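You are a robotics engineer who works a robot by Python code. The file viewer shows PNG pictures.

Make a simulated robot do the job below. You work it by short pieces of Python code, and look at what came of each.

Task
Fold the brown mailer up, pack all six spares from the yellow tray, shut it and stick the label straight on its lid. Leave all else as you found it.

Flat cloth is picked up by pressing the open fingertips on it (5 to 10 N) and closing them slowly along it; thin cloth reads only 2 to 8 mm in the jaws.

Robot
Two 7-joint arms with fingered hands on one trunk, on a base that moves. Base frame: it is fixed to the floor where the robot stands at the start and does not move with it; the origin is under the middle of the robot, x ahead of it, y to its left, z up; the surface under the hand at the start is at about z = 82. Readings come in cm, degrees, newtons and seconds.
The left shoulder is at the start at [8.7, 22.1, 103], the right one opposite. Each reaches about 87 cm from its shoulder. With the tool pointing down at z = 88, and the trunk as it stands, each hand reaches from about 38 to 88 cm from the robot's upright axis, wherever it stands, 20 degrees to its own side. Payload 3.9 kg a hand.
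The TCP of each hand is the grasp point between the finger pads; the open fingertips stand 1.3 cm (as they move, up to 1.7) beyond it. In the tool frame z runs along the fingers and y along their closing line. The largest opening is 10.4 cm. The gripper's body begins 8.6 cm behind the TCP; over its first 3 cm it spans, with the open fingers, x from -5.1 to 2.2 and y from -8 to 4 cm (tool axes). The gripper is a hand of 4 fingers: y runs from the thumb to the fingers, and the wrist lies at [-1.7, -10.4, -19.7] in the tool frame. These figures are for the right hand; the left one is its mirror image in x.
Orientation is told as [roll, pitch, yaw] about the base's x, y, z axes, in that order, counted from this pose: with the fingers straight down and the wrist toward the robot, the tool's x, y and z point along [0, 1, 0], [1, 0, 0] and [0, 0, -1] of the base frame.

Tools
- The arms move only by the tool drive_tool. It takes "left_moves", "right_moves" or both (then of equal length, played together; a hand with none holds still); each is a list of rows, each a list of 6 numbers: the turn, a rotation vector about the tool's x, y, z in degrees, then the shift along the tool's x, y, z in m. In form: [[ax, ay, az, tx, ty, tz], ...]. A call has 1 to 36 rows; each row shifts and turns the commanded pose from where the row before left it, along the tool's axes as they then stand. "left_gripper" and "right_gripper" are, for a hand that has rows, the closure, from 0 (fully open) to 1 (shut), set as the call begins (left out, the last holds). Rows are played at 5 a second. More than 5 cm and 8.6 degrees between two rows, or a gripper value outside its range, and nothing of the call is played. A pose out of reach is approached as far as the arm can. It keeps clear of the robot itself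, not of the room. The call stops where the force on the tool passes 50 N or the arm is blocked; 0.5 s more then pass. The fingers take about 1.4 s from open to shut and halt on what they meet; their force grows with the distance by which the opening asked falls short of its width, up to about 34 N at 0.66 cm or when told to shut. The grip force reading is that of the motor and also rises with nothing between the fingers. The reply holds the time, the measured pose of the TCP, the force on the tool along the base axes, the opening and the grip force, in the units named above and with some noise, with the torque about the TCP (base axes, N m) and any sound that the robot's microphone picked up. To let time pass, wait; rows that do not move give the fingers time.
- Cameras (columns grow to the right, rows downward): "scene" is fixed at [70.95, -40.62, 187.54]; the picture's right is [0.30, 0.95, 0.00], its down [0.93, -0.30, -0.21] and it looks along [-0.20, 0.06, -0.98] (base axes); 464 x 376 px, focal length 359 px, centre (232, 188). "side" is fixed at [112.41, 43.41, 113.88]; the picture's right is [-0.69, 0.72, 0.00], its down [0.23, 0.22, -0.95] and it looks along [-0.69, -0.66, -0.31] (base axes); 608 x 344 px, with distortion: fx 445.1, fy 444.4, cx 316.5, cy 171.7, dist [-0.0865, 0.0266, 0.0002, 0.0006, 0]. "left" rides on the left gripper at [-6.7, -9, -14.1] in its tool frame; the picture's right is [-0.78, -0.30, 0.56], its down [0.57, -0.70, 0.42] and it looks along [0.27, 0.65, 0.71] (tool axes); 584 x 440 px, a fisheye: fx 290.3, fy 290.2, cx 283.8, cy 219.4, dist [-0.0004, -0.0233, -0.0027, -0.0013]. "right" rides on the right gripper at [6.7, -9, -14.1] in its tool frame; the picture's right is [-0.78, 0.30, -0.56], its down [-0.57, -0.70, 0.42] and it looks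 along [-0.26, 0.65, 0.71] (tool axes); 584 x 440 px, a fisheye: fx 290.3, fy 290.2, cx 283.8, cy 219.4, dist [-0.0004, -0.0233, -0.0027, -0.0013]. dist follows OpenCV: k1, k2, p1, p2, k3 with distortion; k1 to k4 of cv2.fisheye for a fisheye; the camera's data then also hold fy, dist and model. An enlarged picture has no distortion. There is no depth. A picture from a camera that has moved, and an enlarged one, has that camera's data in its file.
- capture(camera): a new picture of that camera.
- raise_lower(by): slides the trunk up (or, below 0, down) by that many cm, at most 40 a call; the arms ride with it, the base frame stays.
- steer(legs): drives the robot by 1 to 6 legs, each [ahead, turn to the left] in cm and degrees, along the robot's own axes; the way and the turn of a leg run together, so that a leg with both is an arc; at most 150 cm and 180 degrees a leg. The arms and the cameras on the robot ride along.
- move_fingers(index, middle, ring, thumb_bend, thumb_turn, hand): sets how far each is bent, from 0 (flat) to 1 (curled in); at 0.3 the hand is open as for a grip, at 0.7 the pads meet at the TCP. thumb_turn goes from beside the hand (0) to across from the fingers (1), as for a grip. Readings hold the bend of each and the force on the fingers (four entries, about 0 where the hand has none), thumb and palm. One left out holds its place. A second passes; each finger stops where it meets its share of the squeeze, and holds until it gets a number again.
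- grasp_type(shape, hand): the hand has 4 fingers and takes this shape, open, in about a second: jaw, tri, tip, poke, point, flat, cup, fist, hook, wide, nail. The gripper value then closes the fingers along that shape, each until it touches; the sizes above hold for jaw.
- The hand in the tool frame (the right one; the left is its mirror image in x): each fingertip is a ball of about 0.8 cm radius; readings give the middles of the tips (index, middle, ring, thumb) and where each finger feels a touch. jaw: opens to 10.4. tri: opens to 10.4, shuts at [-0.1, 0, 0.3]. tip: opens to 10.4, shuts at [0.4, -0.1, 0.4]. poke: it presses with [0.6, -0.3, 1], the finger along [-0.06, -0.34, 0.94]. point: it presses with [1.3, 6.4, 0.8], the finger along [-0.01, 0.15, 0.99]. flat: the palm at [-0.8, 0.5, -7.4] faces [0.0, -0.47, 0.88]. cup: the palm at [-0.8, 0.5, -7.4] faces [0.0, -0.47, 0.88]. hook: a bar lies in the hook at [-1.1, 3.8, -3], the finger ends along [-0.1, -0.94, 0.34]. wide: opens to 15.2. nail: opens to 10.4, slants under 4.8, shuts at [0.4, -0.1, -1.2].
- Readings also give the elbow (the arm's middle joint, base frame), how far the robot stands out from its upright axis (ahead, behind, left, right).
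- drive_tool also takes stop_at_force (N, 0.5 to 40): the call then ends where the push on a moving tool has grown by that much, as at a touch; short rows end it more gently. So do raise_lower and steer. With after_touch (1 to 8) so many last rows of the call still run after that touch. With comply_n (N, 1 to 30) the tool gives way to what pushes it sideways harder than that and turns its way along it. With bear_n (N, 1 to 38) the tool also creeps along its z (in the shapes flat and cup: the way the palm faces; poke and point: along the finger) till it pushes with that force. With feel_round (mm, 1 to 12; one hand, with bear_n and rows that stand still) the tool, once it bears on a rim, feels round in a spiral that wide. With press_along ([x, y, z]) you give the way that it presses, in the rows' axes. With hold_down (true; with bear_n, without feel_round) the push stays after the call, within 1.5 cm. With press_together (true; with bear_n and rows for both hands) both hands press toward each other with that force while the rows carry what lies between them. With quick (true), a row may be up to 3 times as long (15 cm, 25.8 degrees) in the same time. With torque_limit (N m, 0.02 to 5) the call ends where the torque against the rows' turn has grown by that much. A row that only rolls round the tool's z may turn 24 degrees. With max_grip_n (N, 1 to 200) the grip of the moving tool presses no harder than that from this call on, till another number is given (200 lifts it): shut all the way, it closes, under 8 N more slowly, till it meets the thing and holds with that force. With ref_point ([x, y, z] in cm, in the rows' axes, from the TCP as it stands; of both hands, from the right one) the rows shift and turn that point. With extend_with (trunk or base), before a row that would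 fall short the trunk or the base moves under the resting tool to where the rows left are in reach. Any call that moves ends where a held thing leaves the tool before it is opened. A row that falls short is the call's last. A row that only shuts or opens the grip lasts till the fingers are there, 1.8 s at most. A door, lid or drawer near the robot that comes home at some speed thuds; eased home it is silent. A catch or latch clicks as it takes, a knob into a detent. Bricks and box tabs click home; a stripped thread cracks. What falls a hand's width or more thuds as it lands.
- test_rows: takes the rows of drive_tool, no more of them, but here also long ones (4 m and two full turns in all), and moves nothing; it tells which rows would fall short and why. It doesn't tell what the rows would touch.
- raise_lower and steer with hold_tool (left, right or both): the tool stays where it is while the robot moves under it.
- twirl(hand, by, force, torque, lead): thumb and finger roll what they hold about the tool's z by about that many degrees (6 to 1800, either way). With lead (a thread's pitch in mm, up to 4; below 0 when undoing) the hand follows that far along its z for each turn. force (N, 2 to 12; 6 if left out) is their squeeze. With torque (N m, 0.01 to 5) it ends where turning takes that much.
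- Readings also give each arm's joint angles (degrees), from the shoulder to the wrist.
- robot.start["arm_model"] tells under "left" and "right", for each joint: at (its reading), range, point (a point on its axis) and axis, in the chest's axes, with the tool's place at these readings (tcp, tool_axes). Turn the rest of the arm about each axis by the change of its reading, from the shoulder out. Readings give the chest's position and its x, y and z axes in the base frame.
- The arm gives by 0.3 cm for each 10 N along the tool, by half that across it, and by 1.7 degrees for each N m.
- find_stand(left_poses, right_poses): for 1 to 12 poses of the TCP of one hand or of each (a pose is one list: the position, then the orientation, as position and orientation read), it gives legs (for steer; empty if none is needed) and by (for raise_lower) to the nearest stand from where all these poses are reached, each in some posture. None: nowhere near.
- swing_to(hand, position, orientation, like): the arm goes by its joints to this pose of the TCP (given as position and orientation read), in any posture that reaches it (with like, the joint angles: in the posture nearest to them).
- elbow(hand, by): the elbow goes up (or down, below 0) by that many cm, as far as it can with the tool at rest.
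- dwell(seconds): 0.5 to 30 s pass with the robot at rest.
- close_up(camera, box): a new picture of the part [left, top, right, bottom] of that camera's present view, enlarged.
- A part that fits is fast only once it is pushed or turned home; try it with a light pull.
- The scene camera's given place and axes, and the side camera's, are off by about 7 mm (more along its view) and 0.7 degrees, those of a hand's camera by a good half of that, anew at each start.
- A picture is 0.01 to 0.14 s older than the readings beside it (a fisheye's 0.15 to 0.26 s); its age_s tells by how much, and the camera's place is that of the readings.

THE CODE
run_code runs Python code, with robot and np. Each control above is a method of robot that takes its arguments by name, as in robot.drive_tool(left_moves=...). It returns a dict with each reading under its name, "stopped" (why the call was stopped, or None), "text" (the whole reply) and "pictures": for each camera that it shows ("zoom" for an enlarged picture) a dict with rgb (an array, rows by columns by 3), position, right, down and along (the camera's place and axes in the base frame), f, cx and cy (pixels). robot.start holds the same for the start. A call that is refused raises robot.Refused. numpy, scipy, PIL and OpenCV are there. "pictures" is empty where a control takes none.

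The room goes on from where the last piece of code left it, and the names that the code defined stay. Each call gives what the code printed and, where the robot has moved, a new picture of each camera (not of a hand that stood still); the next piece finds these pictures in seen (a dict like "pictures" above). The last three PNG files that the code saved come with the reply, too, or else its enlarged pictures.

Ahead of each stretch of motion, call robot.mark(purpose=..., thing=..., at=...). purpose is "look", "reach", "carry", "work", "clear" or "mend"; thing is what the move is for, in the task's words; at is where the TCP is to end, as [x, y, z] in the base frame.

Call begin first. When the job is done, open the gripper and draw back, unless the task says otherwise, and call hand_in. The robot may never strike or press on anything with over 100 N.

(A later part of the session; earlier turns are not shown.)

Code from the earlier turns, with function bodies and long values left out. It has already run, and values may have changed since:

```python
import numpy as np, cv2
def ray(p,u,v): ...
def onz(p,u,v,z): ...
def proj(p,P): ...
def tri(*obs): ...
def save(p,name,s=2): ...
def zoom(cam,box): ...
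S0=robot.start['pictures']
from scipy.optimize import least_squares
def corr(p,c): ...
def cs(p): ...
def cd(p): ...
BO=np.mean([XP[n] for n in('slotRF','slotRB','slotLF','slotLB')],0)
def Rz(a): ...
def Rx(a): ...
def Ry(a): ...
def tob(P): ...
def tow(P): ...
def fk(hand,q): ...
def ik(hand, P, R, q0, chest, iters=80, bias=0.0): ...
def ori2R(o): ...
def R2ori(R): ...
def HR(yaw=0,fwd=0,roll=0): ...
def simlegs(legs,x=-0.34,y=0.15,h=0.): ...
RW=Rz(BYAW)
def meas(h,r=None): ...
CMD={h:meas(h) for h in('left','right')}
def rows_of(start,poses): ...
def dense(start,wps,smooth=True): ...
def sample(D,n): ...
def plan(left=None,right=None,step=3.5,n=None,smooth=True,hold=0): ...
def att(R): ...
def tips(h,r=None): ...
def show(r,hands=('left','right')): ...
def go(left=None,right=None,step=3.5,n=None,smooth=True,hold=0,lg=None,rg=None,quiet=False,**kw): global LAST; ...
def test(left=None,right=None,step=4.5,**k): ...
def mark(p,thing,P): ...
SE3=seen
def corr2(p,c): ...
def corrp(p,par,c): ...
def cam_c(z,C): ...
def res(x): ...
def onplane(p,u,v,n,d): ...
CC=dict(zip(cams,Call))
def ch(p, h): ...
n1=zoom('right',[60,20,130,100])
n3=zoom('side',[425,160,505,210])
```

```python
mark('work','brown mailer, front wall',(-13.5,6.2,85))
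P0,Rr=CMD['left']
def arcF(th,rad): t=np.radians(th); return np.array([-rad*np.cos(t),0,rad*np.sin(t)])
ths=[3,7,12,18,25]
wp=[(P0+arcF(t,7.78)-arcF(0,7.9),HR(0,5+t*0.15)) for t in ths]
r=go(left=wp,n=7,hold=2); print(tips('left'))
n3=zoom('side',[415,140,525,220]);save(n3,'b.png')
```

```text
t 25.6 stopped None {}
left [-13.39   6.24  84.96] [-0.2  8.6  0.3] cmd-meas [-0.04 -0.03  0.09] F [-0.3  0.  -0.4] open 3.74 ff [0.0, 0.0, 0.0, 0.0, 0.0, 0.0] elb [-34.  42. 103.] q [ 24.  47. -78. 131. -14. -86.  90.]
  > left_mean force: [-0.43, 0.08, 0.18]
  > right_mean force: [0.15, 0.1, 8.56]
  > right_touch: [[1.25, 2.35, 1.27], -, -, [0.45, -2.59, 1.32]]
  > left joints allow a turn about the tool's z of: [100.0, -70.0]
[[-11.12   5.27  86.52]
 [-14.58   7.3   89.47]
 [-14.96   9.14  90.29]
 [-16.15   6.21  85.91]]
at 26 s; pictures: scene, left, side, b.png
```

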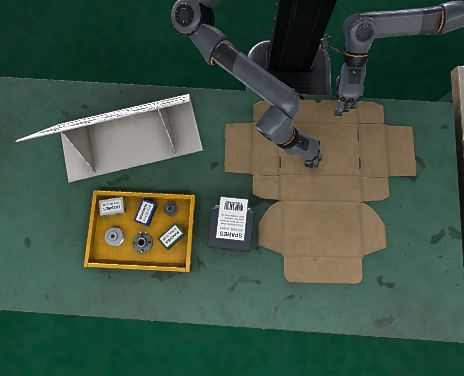

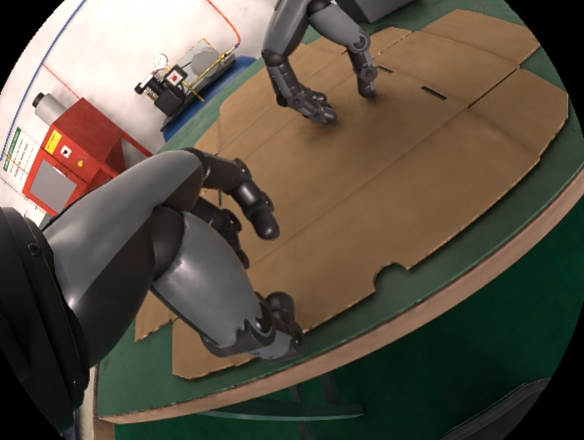

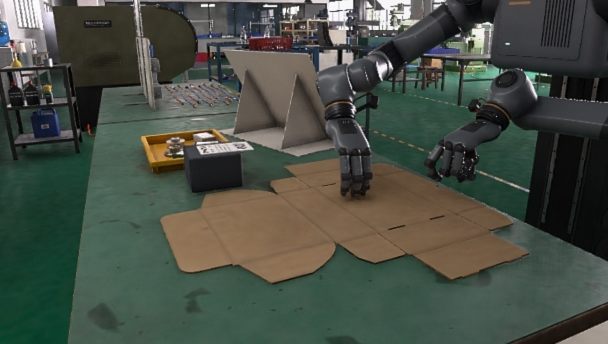

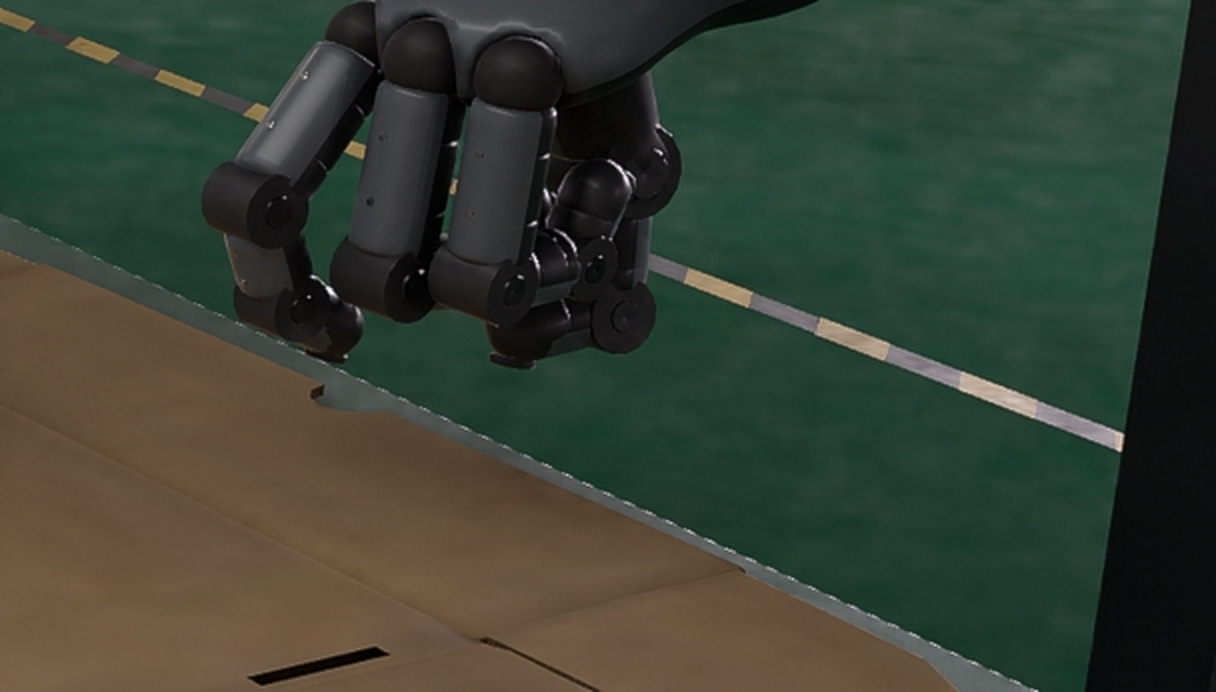

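```python
def cs(p): return corr(p,CC['scene'])
def cd(p): return corr(p,CC['side'])
SL={'RF':(-4.48,-12.24),'RB':(4.48,-12.24),'LF':(-4.48,12.24),'LB':(4.48,12.24)}
BP=np.array([-0.3,0.49,0.])   # box pose in the work frame: u, v, yaw
def b2w(P,bp=None):
    bp=BP if bp is None else bp
    return np.asarray(P,float)@Rz(bp[2]).T+np.array([bp[0],bp[1],0])
def w2b(P): return (np.asarray(P,float)-np.array([BP[0],BP[1],0]))@Rz(BP[2])
def pj(p,Pw): return proj(p,np.asarray(Pw,float)@RW.T+BO)
def zoomat(cam,Pw,half):
    p={'scene':S0['scene'],'side':S0['side']}.get(cam) or robot.capture(camera=cam)['pictures'][cam]
    u,v=pj(p,Pw); H,W=p['rgb'].shape[:2]; hy=half*H/W if cam in('scene','side') else half
    z=zoom(cam,[max(0,u-half),max(0,v-hy),min(W,u+half),min(H,v+hy)])
    return cs(z) if cam=='scene' else cd(z) if cam=='side' else corrp(z,p,CC[cam])
def slots():
    out={}
    for n,s in SL.items():
        Pw=b2w([*s,82.2]); z=zoomat('scene',Pw,39); g=z['rgb'].astype(float)
        m=((g[...,0]<60)&(g[...,1]>g[...,0])).astype(np.uint8)
        k,lab,st,cen=cv2.connectedComponentsWithStats(m); best=None
        for i in range(1,k):
            if 200<st[i,4]<900 and st[i,3]>50:
                X=tob(onz(z,cen[i][0]+.5,cen[i][1]+.5,82.17)); d=np.linalg.norm(X[:2]-Pw[:2])
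                if d<3 and(best is None or d<best[0]):best=(d,X)
        if best:out[n]=best[1][:2]
    return out
def fitBP(obs):
    f=lambda b:np.concatenate([b2w([*m,0],b)[:2]-o for m,o in obs])
    s=least_squares(f,BP);print('BP',s.x,'res',np.abs(s.fun).max().round(2));return s.x
so=slots();print(so); BP=fitBP([(SL[n],so[n]) for n in so])
n1=zoomat('right',tips('left')[3],32) ;save(n1,'a.png',1.5)
n3=zoomat('side',tips('left')[3]+[2.5,0,0],50);save(n3,'b.png')
```

```text
{'RB': array([  4.27, -11.74]), 'LF': array([-4.42, 12.82]), 'LB': array([ 4.47, 12.7 ])}
BP [-0.09  0.53 -0.56] res 0.03
at 26 s; pictures: a.png, b.png
```

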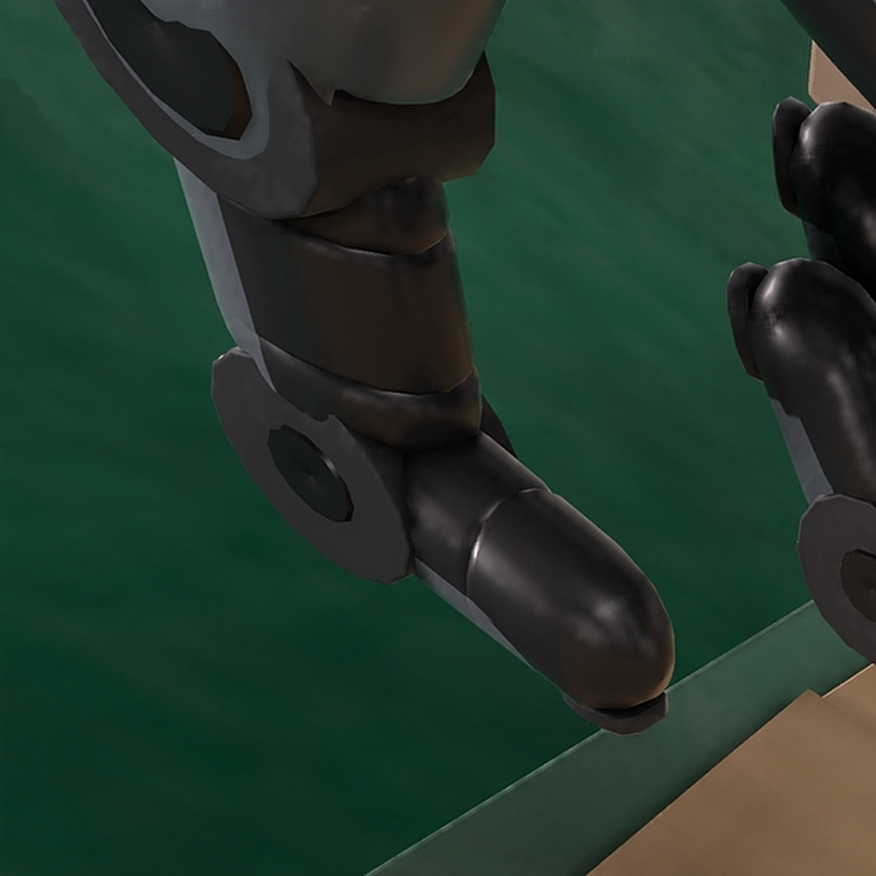

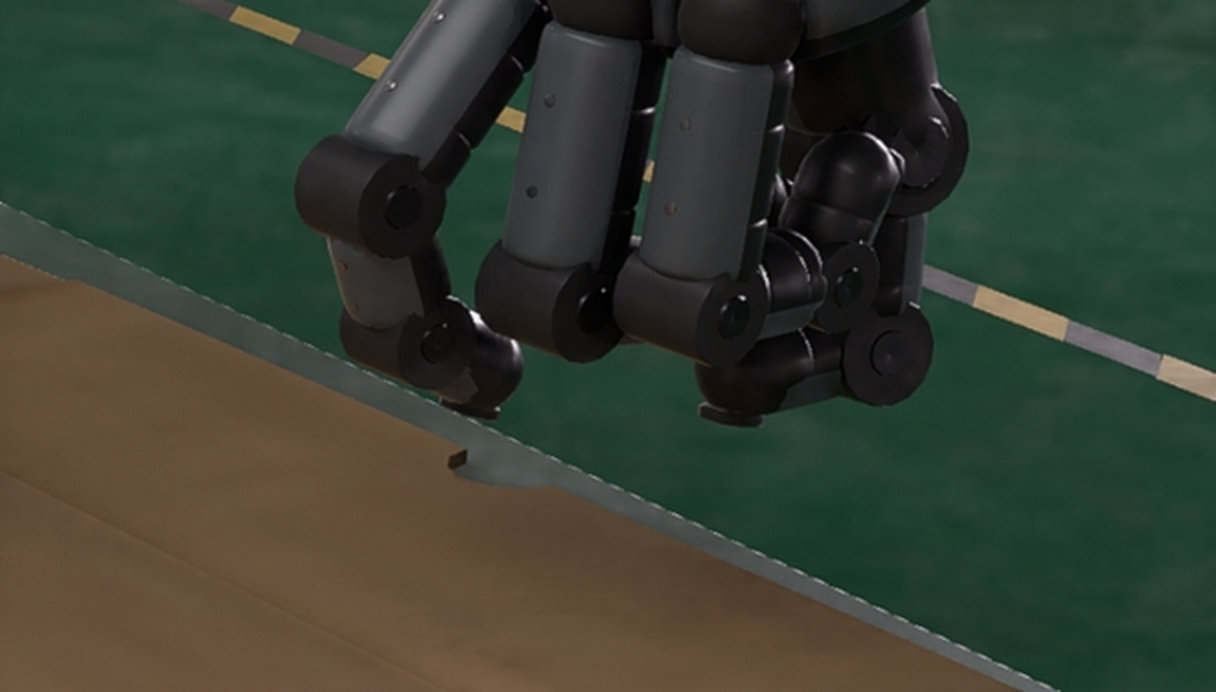

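```python
pL=corrp(S0['left'],S0['left'],CC['left']); pR=corrp(SE3['right'],SE3['right'],CC['right'])
b1=zoom('right',[250,0,470,150]); b2=zoom('scene',[400,55,464,130])
save(b1,'a.png');save(b2,'b.png');save(S0['left'],'c.png')
sc=cs(S0['scene'])
for u,v in((0,77),(130,83),(250,90),(400,99),(445,101)): print(tob(onz(sc,u,v,82)))
print('far',tob(onz(sc,0,311,82)),tob(onz(sc,463,342,82)))
```

```text
[ -23.83 -102.2    82.  ]
[-22.04 -59.79  82.  ]
[-19.89 -20.97  82.  ]
[-17.15  27.01  82.  ]
[-16.58  41.31  82.  ]
far [ 48.57 -91.89  82.  ] [55.61 38.13 82.  ]
at 26 s; pictures: a.png, b.png, c.png
```

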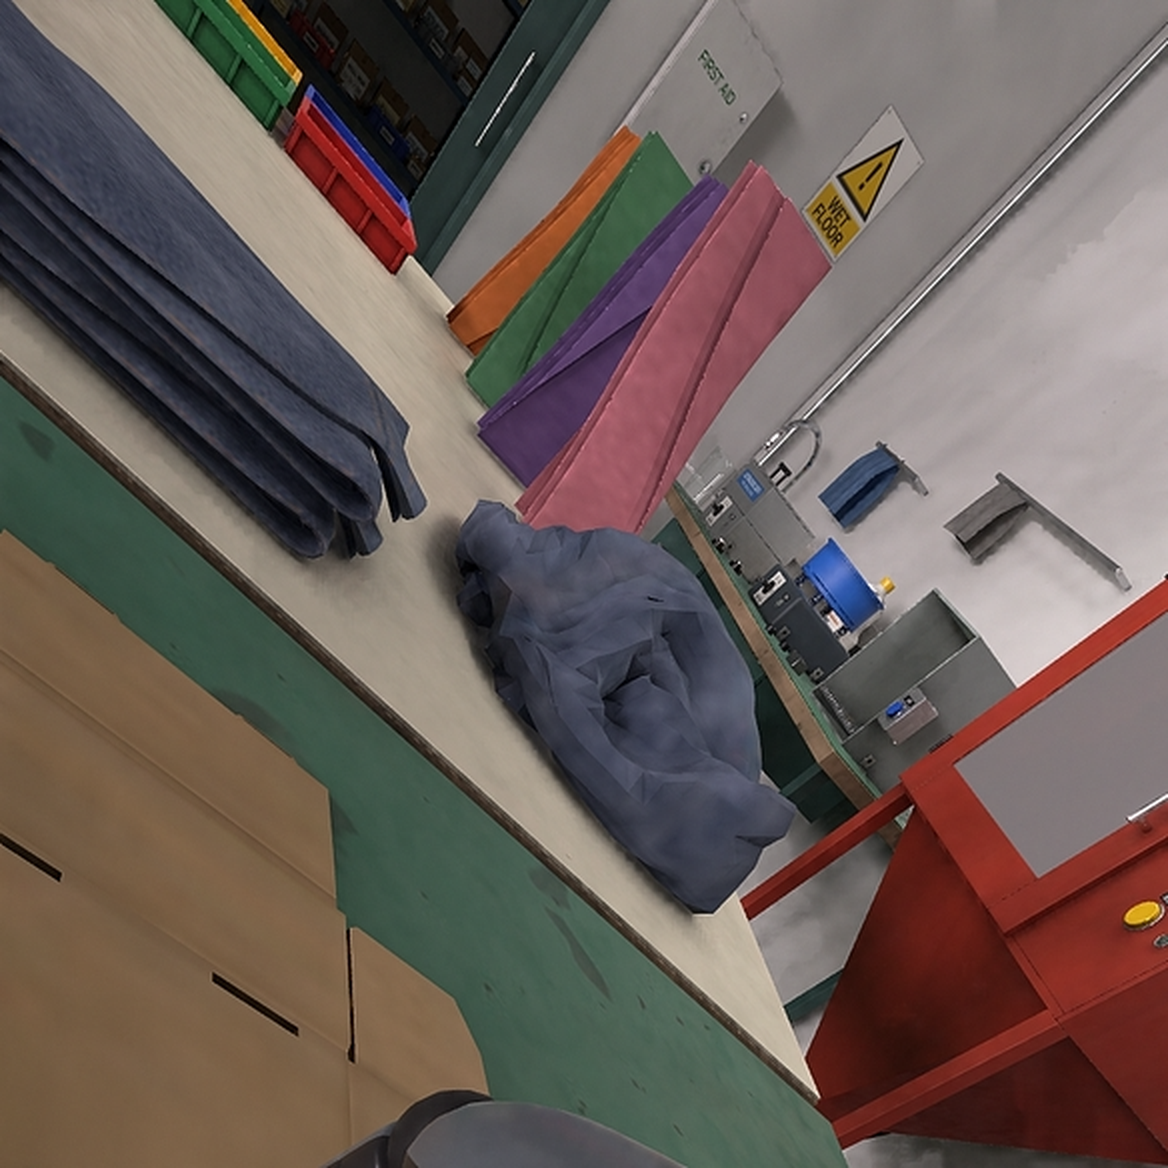

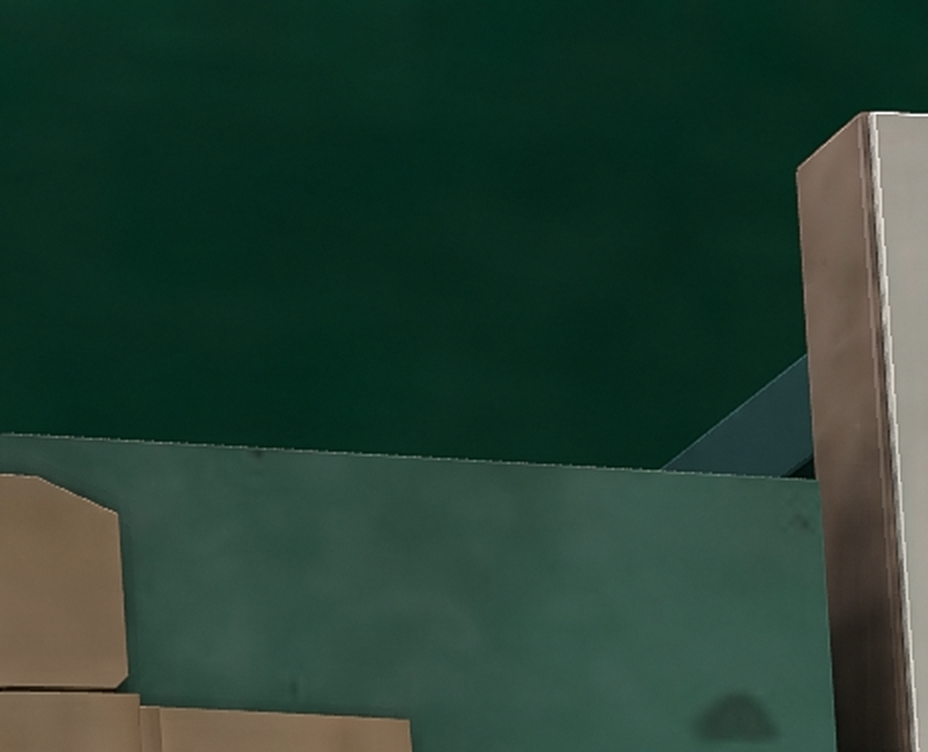

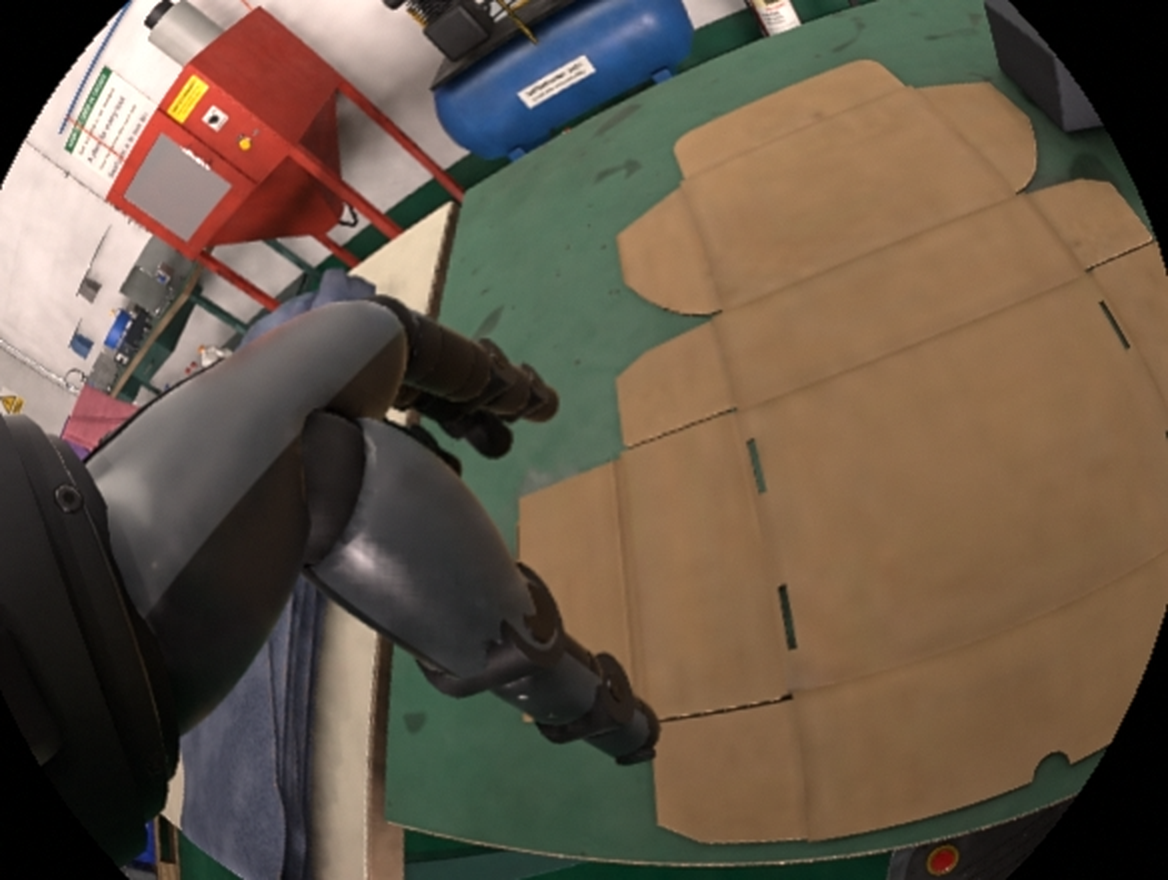

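```python
CMD['right']=meas('right')
L=[((-11,11,92),HR(-15,10)),((-3,23,95),HR(-55,12)),((3.5,28,91),HR(-80,15))]
Rr=[((1.3,-5.3,86),HR(70)),((-1,-3,86.5),HR(30)),((-2.7,-1,84.2),HR(-0.5))]
test(left=L,right=Rr)
mark('mend','brown mailer, new hold on the base',(-2.7,-1,83.4))
r=go(left=L,right=Rr,rg=0.25,step=3.6)
r=go(right=[CMD['right']],n=6,bear_n=10); print(r['right_fingertips'],tips('right'))
```

```text
every row is in reach
left fingertips at the last pose, as now bent (base frame): [[56.9, 18.8, 92.8], [59.5, 22.1, 95.3], [61.5, 22.3, 96.0], [58.7, 23.7, 91.5]]
right fingertips at the last pose, as now bent (base frame): [[45.3, -4.6, 83.2], [45.0, -6.6, 83.2], [44.3, -8.6, 83.5], [40.7, -4.0, 83.4]]
t 29.6 stopped None {}
left [ 3.82 27.99 90.92] [-80.2  14.9   0. ] cmd-meas [-0.32  0.01  0.08] F [-0.3  0.8 -0.9] open 3.74 ff [0.0, 0.1, 0.0, 0.0, 0.0, 0.1] elb [-30.  47. 120.] q [ 52.  74. -62.  82. 141. -59. -83.]
right [-2.92 -1.09 83.66] [-0.4  0.2 -0.1] cmd-meas [0.22 0.09 0.54] F [-0.   0.1 -0.2] open 7.91 ff [0.1, 0.0, 0.1, 0.0, 0.1, 0.0] elb [-35. -29.  97.] q [ 21.  22. -54. 107.  -3. -82.  62.]
  > left joints allow a turn about the tool's z of: [120.0, -40.0]
  > right joints allow a turn about the tool's z of: [60.0, -240.0]
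t 31.1 stopped None {}
right [-2.8  -1.04 83.55] [-0.5  0.8 -0.2] cmd-meas [0. 0. 0.] F [-0.6 -0.3 10. ] open 7.7 ff [0.0, 7.2, 0.0, 0.1, 3.2, 0.0] elb [-35. -29.  96.] q [ 21.  22. -54. 107.  -4. -81.  62.]
  > left_mean force: [0.18, 0.05, 0.1]
  > right_mean force: [0.07, -0.51, 8.34]
  > right_touch: [-, [-0.98, 4.68, 1.3], -, [0.41, -5.47, 1.06]]
  > right joints allow a turn about the tool's z of: [60.0, -240.0]
[[1.11, 4.61, 0.39], [-1.1, 4.71, 0.38], [-3.36, 4.6, 0.09], [0.02, -4.84, 0.33]] [[ 1.83  0.03 83.22]
 [ 1.91 -2.18 83.24]
 [ 1.77 -4.44 83.54]
 [-7.63 -0.98 83.15]]
at 31 s; pictures: scene, right, left, side
```

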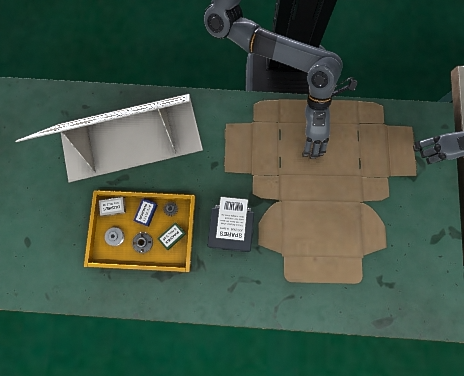

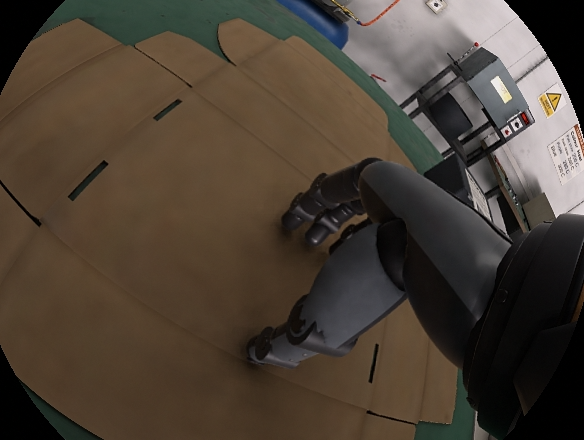

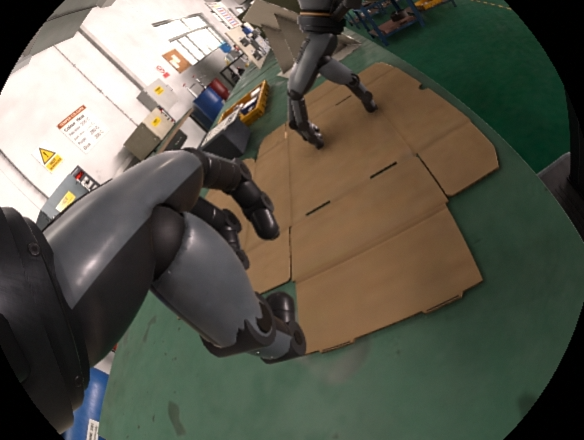

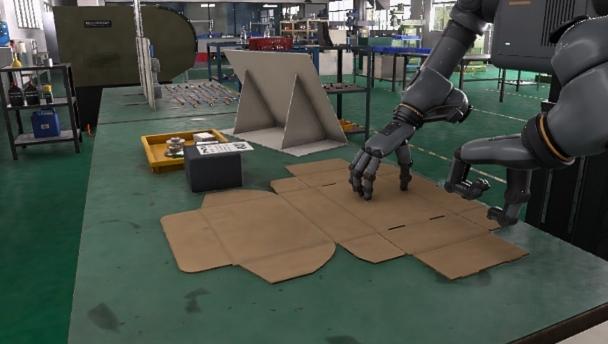

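```python
test(right=[((-17.1,0.05,83.5),HR(-3,0)),((-17.1,0.05,83.5),HR(-3,16))])
mark('carry','brown mailer, slide to the table edge',(-17.1,0.05,83.5))
r=go(right=[((-9,-0.55,83.5),HR(-1.6,0.5))],n=6,bear_n=8)
so=slots(); BP=fitBP([(SL[n],so[n]) for n in so]); print(so.keys(),w2b(tips('right')))
```

```text
every row is in reach
right fingertips at the last pose, as now bent (base frame): [[34.2, 0.2, 83.9], [33.5, -1.9, 83.9], [32.5, -4.0, 84.2], [25.4, 2.5, 81.5]]
t 32.8 stopped None {}
right [-8.85 -0.49 83.46] [-1.6  0.8  0.1] cmd-meas [0. 0. 0.] F [ 1.4 -1.   6.3] open 7.58 ff [0.0, 7.8, 0.0, 0.0, 0.1, 0.0] elb [-39. -30.  95.] q [ 14.  23. -58. 115. -11. -86.  66.]
  > right_touch: [-, [-1.09, 4.63, 1.21], -, -]
  > right joints allow a turn about the tool's z of: [50.0, -260.0]
BP [-0.93  0.59 -1.08] res 0.03
dict_keys(['RF', 'RB', 'LF', 'LB']) [[ -3.27  -0.17  83.14]
 [ -3.42  -2.44  83.15]
 [ -3.33  -4.64  83.43]
 [-12.79  -1.14  83.25]]
at 33 s; pictures: scene, right, side, 082_zoom.png, 083_zoom.png, 084_zoom.png
```

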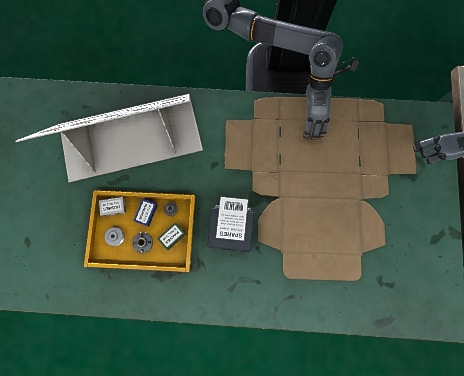

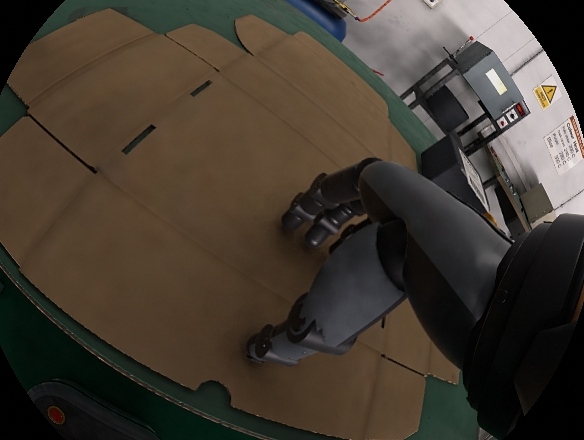

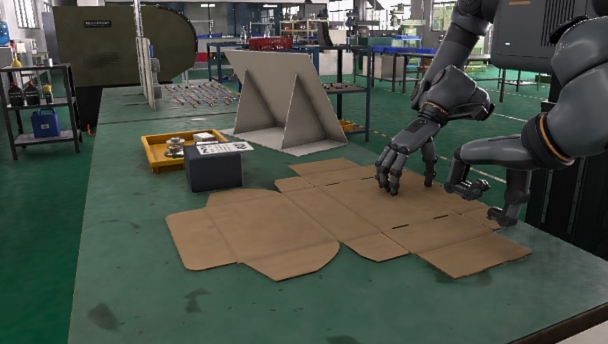

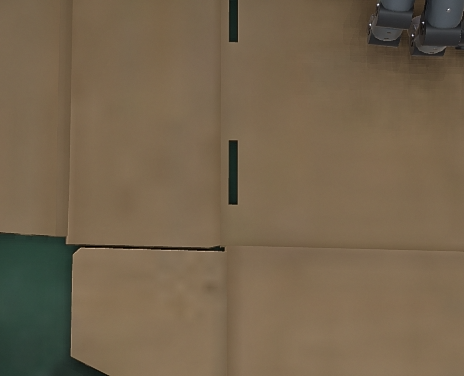

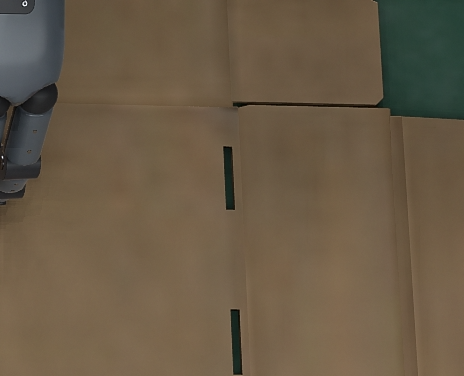

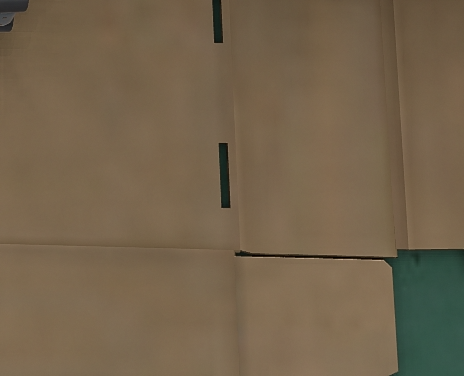

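```python
test(right=[((-20.7,0.05,83.2),HR(-3,0)),((-20.7,0.05,82.8),HR(-3,14))])
mark('mend','brown mailer, pads on the base',(-7.3,-0.6,83))
r=robot.move_fingers(index=0.15,middle=0.15,ring=0.15,thumb_bend=0.68,hand='right');LAST=r
show(r,['right']);print(r['right_fingertips'],r['right_bend'],w2b(tips('right')))
n3=zoomat('side',tips('right')[1],60);save(n3,'b.png')
```

```text
every row is in reach
right fingertips at the last pose, as now bent (base frame): [[30.7, 1.3, 83.2], [29.8, -0.7, 83.2], [29.0, -2.9, 83.5], [21.6, 3.7, 81.3]]
t 34.0 stopped None {}
right [-8.99 -0.47 83.28] [-1.5 -0.1  0. ] cmd-meas [ 0.13 -0.02  0.18] F [ 1.8 -0.   4.8] open 6.37 ff [0.0, 0.0, 0.1, 0.1, 4.8, 0.0] elb [-39. -30.  96.] q [ 14.  23. -58. 115. -10. -86.  65.]
  > left_mean force: [-0.05, -0.01, 0.21]
  > right_mean force: [-1.4, 0.39, 6.57]
  > right_touch: [-, -, -, [1.2, 0.12, 0.86]]
[[1.5, 7.88, -0.8], [-1.14, 8.26, -0.24], [-3.75, 7.99, -0.93], [0.74, 0.11, -0.07]] [0.14, 0.16, 0.15, 0.77, 0.99] [[-0.14  0.22 84.07]
 [ 0.22 -2.42 83.51]
 [-0.07 -5.03 84.2 ]
 [-7.92 -0.48 83.35]]
at 34 s; pictures: scene, right, side, b.png
```

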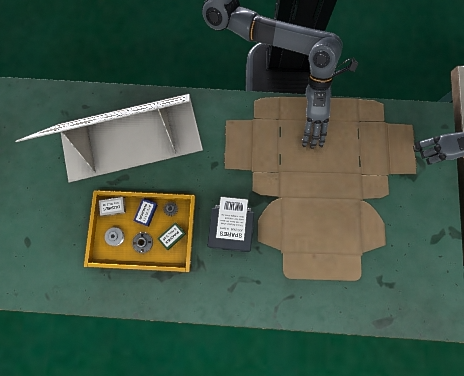

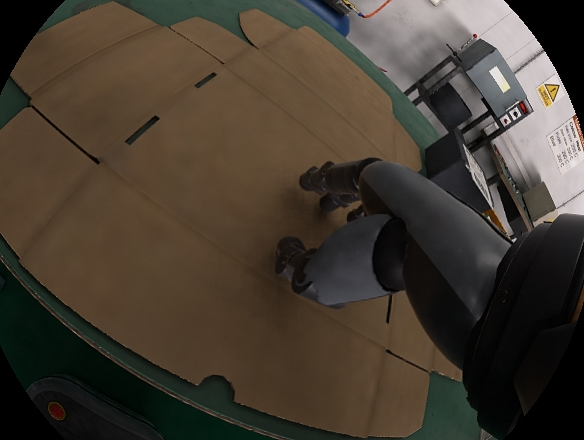

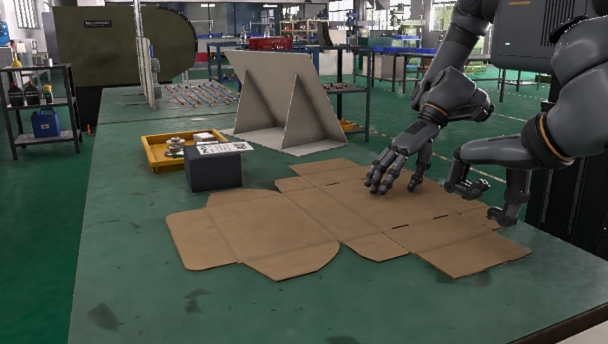

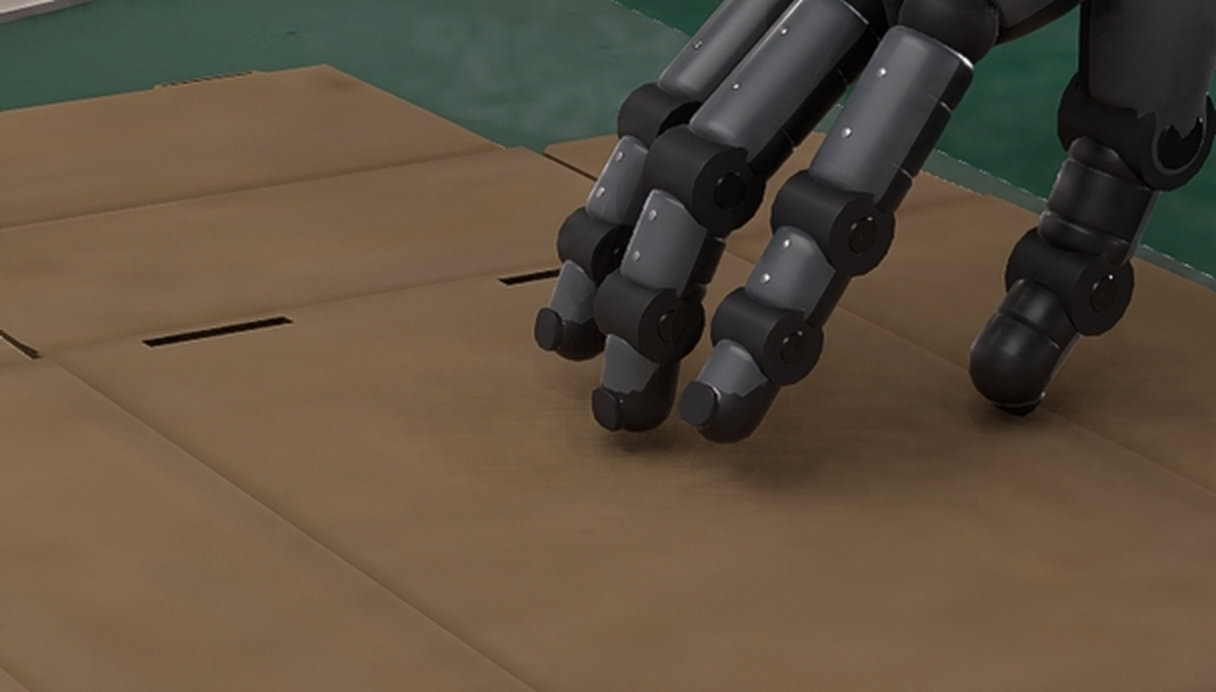

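```python
def at(tip,P,R): return (np.asarray(P,float)-R@np.asarray(tip,float),R)   # pose that puts tool point tip at P
CMD['right']=meas('right'); mt=np.array(LAST['right_fingertips'][1]); M0=tips('right')[1]
mark('carry','brown mailer, slide to the table edge',(-21.5,0.3,83.5))
r=go(right=[at(mt,[M0[0]+0.3,M0[1],83.15],HR(-1.5,-7))],n=2,quiet=True)
r=go(right=[CMD['right']],n=4,bear_n=6)
P,R=CMD['right']
r=go(right=[(P+[-6,0.4,0],Rz(-0.7)@R)],n=6,bear_n=6,press_along=list(R.T@[0,0,-1.]))
import os
def fitslots():
    global BP
    so=slots(); BP=fitBP([(SL[n],so[n]) for n in so]); print(list(so))
BP[0]-=4.5
try: fitslots()
except Exception as e: print(e)
print(w2b(tips('right')));save(seen['scene'],'a.png',1)
```

```text
t 36.2 stopped None {}
right [-8.64 -0.53 83.44] [-1.7 -6.1 -0.2] cmd-meas [0. 0. 0.] F [-0.7  0.3  6.8] open 9.15 ff [0.0, 6.9, 0.0, 0.0, 0.0, 0.0] elb [-38. -28.  96.] q [ 16.  20. -55. 114.  -3. -91.  62.]
  > left_mean force: [-0.1, -0.04, 0.06]
  > right_mean force: [-0.74, 0.11, 3.95]
  > right_touch: [-, [-1.05, 8.92, 0.24], -, -]
  > right joints allow a turn about the tool's z of: [50.0, -250.0]
t 38.0 stopped None {}
right [-14.69  -0.07  83.37] [-2.2 -5.6 -0.2] cmd-meas [0. 0. 0.] F [1.6 0.6 6.9] open 9.15 ff [0.0, 6.4, 0.0, 0.0, 0.0, 0.0] elb [-41. -30.  95.] q [  9.  22. -60. 122. -10. -94.  65.]
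  > right_touch: [-, [-1.07, 8.88, 0.35], -, -]
  > right joints allow a turn about the tool's z of: [40.0, -270.0]
BP [-5.75  0.65 -0.7 ] res 0.04
['RF', 'RB', 'LF', 'LB']
[[ -0.98   0.47  83.39]
 [ -0.41  -2.14  82.84]
 [ -0.99  -4.79  83.53]
 [-11.52  -0.4   83.43]]
at 38 s; pictures: scene, right, side, a.png
```

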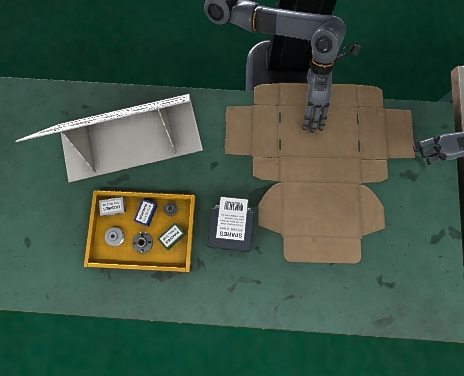

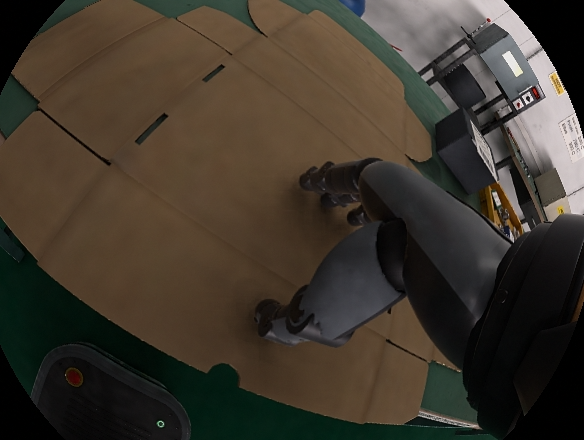

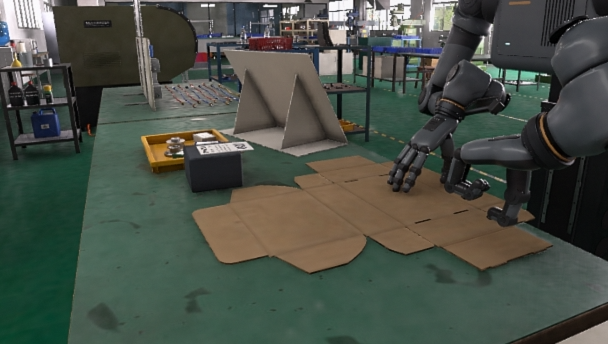

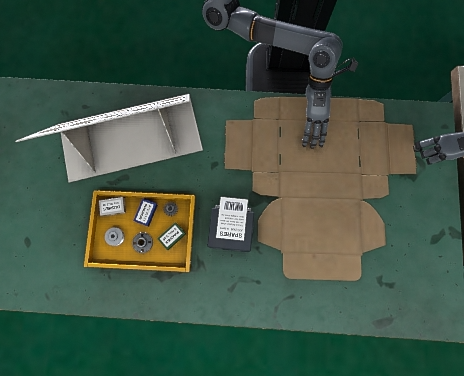

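```python
print(LAST['right_bend'],LAST['right_fingertips'],LAST['right_shape'])
P,R=CMD['right']
test(right=[(P+[-10,0.8,0],Rz(-0.7)@R),(P+[-10,0.8,0],HR(-3,12))])
test(right=[(P+[-5,0.8,0],Rz(-0.7)@R),(P+[-5,0.8,0],HR(-3,16))])
n3=zoomat('side',[-23,10,82],70);save(n3,'b.png')
```

```text
[0.14, 0.14, 0.15, 0.46, 0.99] [[1.5, 7.88, -0.8], [-1.09, 8.57, -0.3], [-3.75, 7.99, -0.93], [0.36, -2.59, 0.19]] fingers
every row is in reach
right fingertips at the last pose, as now bent (base frame): [[30.2, 2.4, 85.6], [30.0, -0.3, 85.2], [28.4, -2.5, 85.7], [20.3, 5.0, 82.7]]
every row is in reach
right fingertips at the last pose, as now bent (base frame): [[34.8, 0.9, 86.0], [34.6, -1.8, 85.7], [32.9, -4.0, 86.1], [25.1, 3.4, 82.4]]
at 38 s; pictures: scene, side, b.png
```

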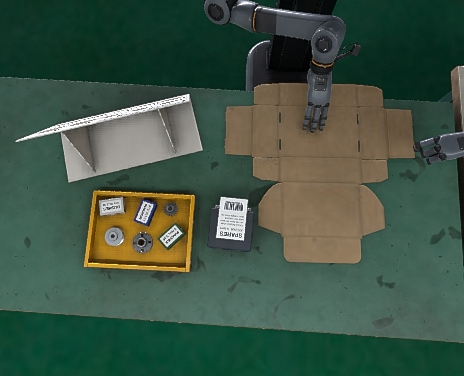

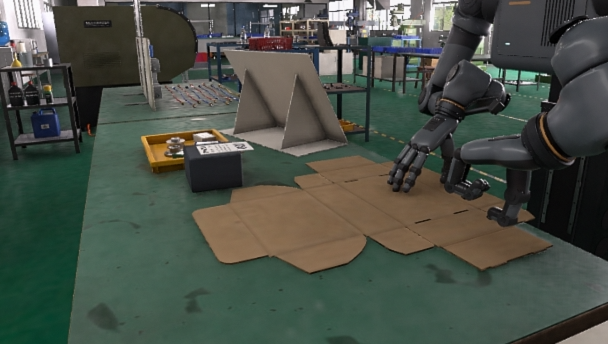

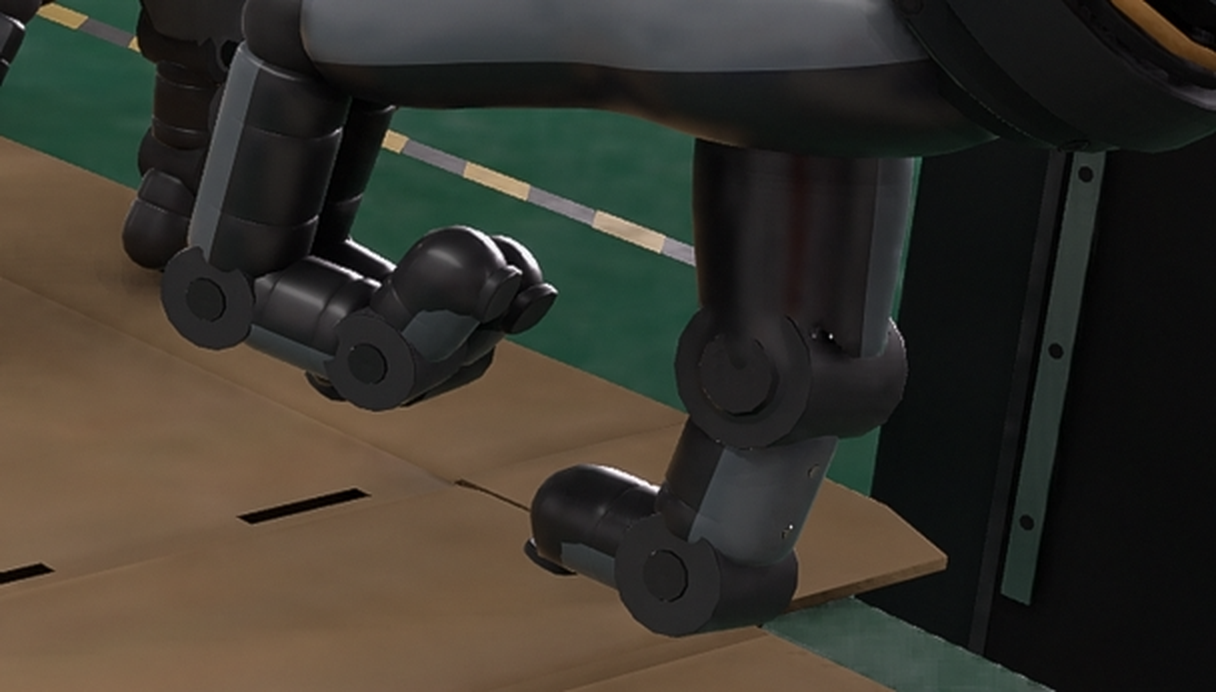

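```python
mark('carry','brown mailer, slide to the table edge',(-24,1,83.4))
P,R=CMD['right']
r=go(right=[(P+[-9.3,1.0,0],Rz(-2)@R)],n=10,bear_n=7,press_along=list(R.T@[0,0,-1.]))
BP[0]-=8; BP[1]+=0.7
fitslots(); print(w2b(tips('right')))
n3=zoomat('side',[-10,0,82],170);save(n3,'b.png')
```

```text
t 40.5 stopped None {}
right [-23.89   0.83  83.53] [-4.5 -5.8  0. ] cmd-meas [0. 0. 0.] F [ 2.4 -0.7  7.5] open 9.15 ff [0.0, 8.8, 0.0, 0.1, 0.0, 0.1] elb [-46. -30.  94.] q [ -0.  23. -72. 129. -24. -98.  72.]
  > right_touch: [-, [-1.08, 8.84, 0.35], -, -]
  > right joints allow a turn about the tool's z of: [40.0, -300.0]
BP [-12.66   1.1   -2.45] res 0.13
['RF', 'RB', 'LF', 'LB']
[[ -3.24   0.47  83.53]
 [ -2.69  -2.14  82.96]
 [ -3.3   -4.78  83.65]
 [-13.79  -0.29  83.6 ]]
at 41 s; pictures: scene, right, side, b.png
```

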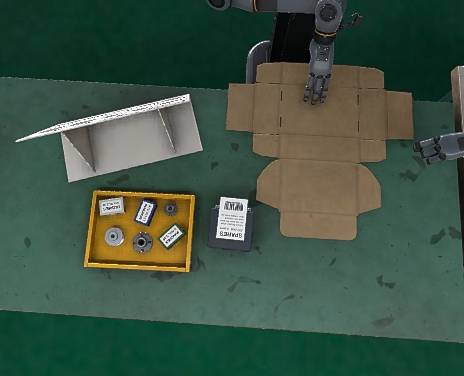

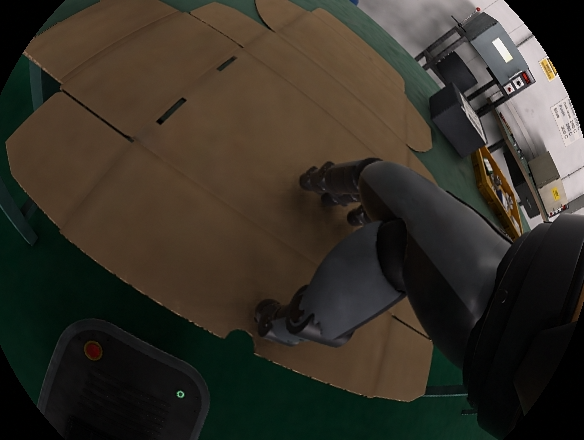

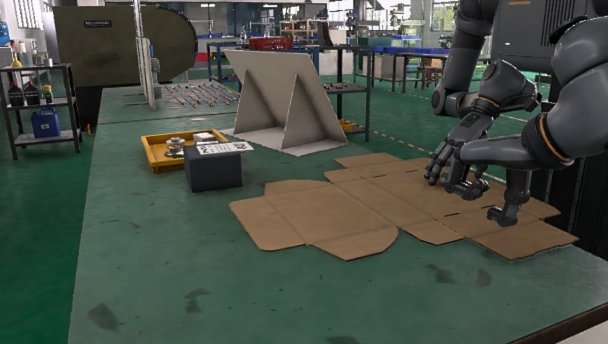

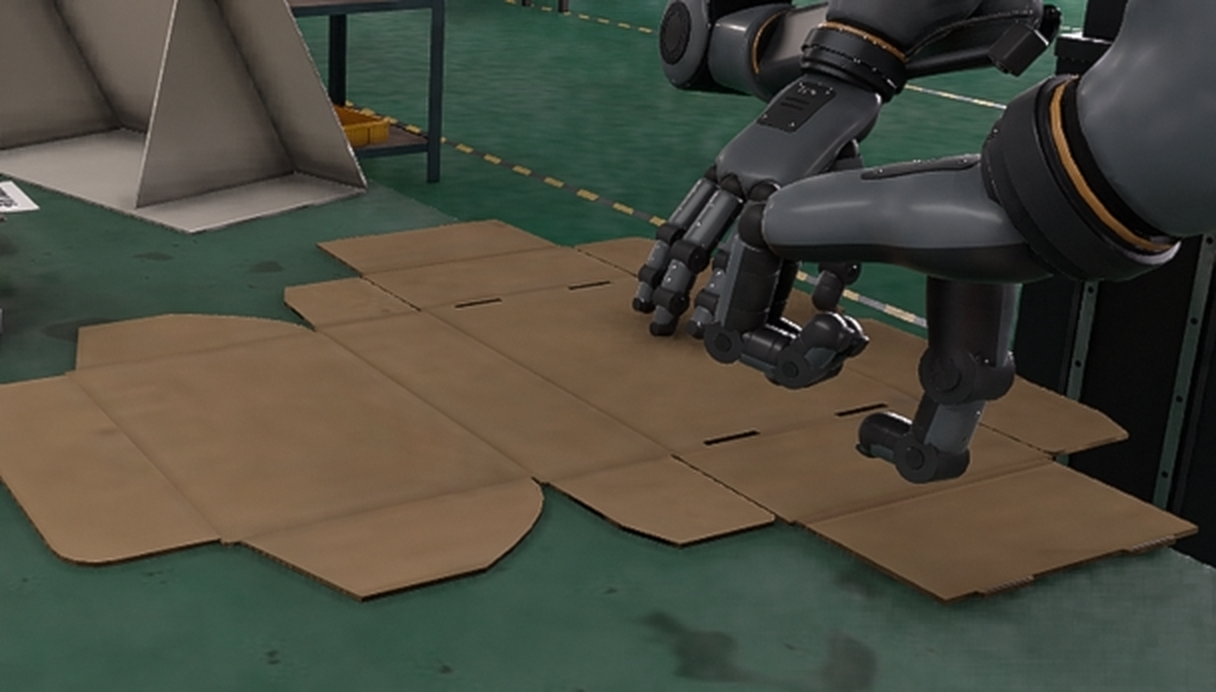

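```python
P,R=CMD['right']
r=go(right=[(P+[-2.2,0.2,0],Rz(-0.5)@R)],n=4,bear_n=8,press_along=list(R.T@[0,0,-1.]),quiet=True)
BP[0]-=1.7; fitslots()
mark('reach','brown mailer, base astride the table edge',b2w((-2.7,-1.5,83.6)))
r=go(right=[(CMD['right'][0]+[1.0,0,1.6],HR(-4,-4)),(b2w((-2.7,-1.5,85.0)),HR(-3,0)),(b2w((-2.7,-1.5,83.9)),HR(-3,0))],n=6,rg=0.25)
print(r['right_shape'],r['right_fingertips'],w2b(tips('right')))
mark('reach','brown mailer, lid',(3.5,28,91))
r=robot.grasp_type(shape='flat',hand='left');LAST=r
print(r['left_fingertips'],tips('left'),r['left_bend'])
n3=zoomat('side',tips('left')[1]+[0,8,0],110);save(n3,'b.png')
```

```text
BP [-14.11   1.2   -3.09] res 0.04
['RB', 'LF', 'LB']
t 43.5 stopped None {}
right [-17.03  -0.16  83.56] [-2.8 -0.7  0. ] cmd-meas [0.15 0.01 0.34] F [-1.3  0.8  8.7] open 7.74 ff [0.2, 9.0, 0.1, 0.1, 0.1, 0.0] elb [-44. -31.  95.] q [  5.  24. -65. 124. -20. -91.  68.]
  > right_touch: [[1.56, 5.04, 1.16], [-1.23, 4.48, 1.17], -, -]
  > right joints allow a turn about the tool's z of: [50.0, -290.0]
jaw [[1.14, 4.6, 0.34], [-1.07, 4.52, 0.29], [-3.39, 4.62, 0.05], [-0.02, -4.83, 0.33]] [[ 1.74 -0.35 83.16]
 [ 1.68 -2.56 83.21]
 [ 1.79 -4.88 83.45]
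 [-7.68 -1.56 83.29]]
[[-1.62, 9.28, -2.19], [1.03, 9.93, -1.31], [3.81, 9.34, -1.91], [-4.63, 5.25, -4.5]] [[ 3.55 19.47 95.35]
 [ 6.3  19.08 94.67]
 [ 8.92 20.26 95.1 ]
 [-0.18 23.39 96.55]] [0.03, 0.05, 0.03, 0.76, 0.04]
at 44 s; pictures: scene, right, left, side, b.png
```

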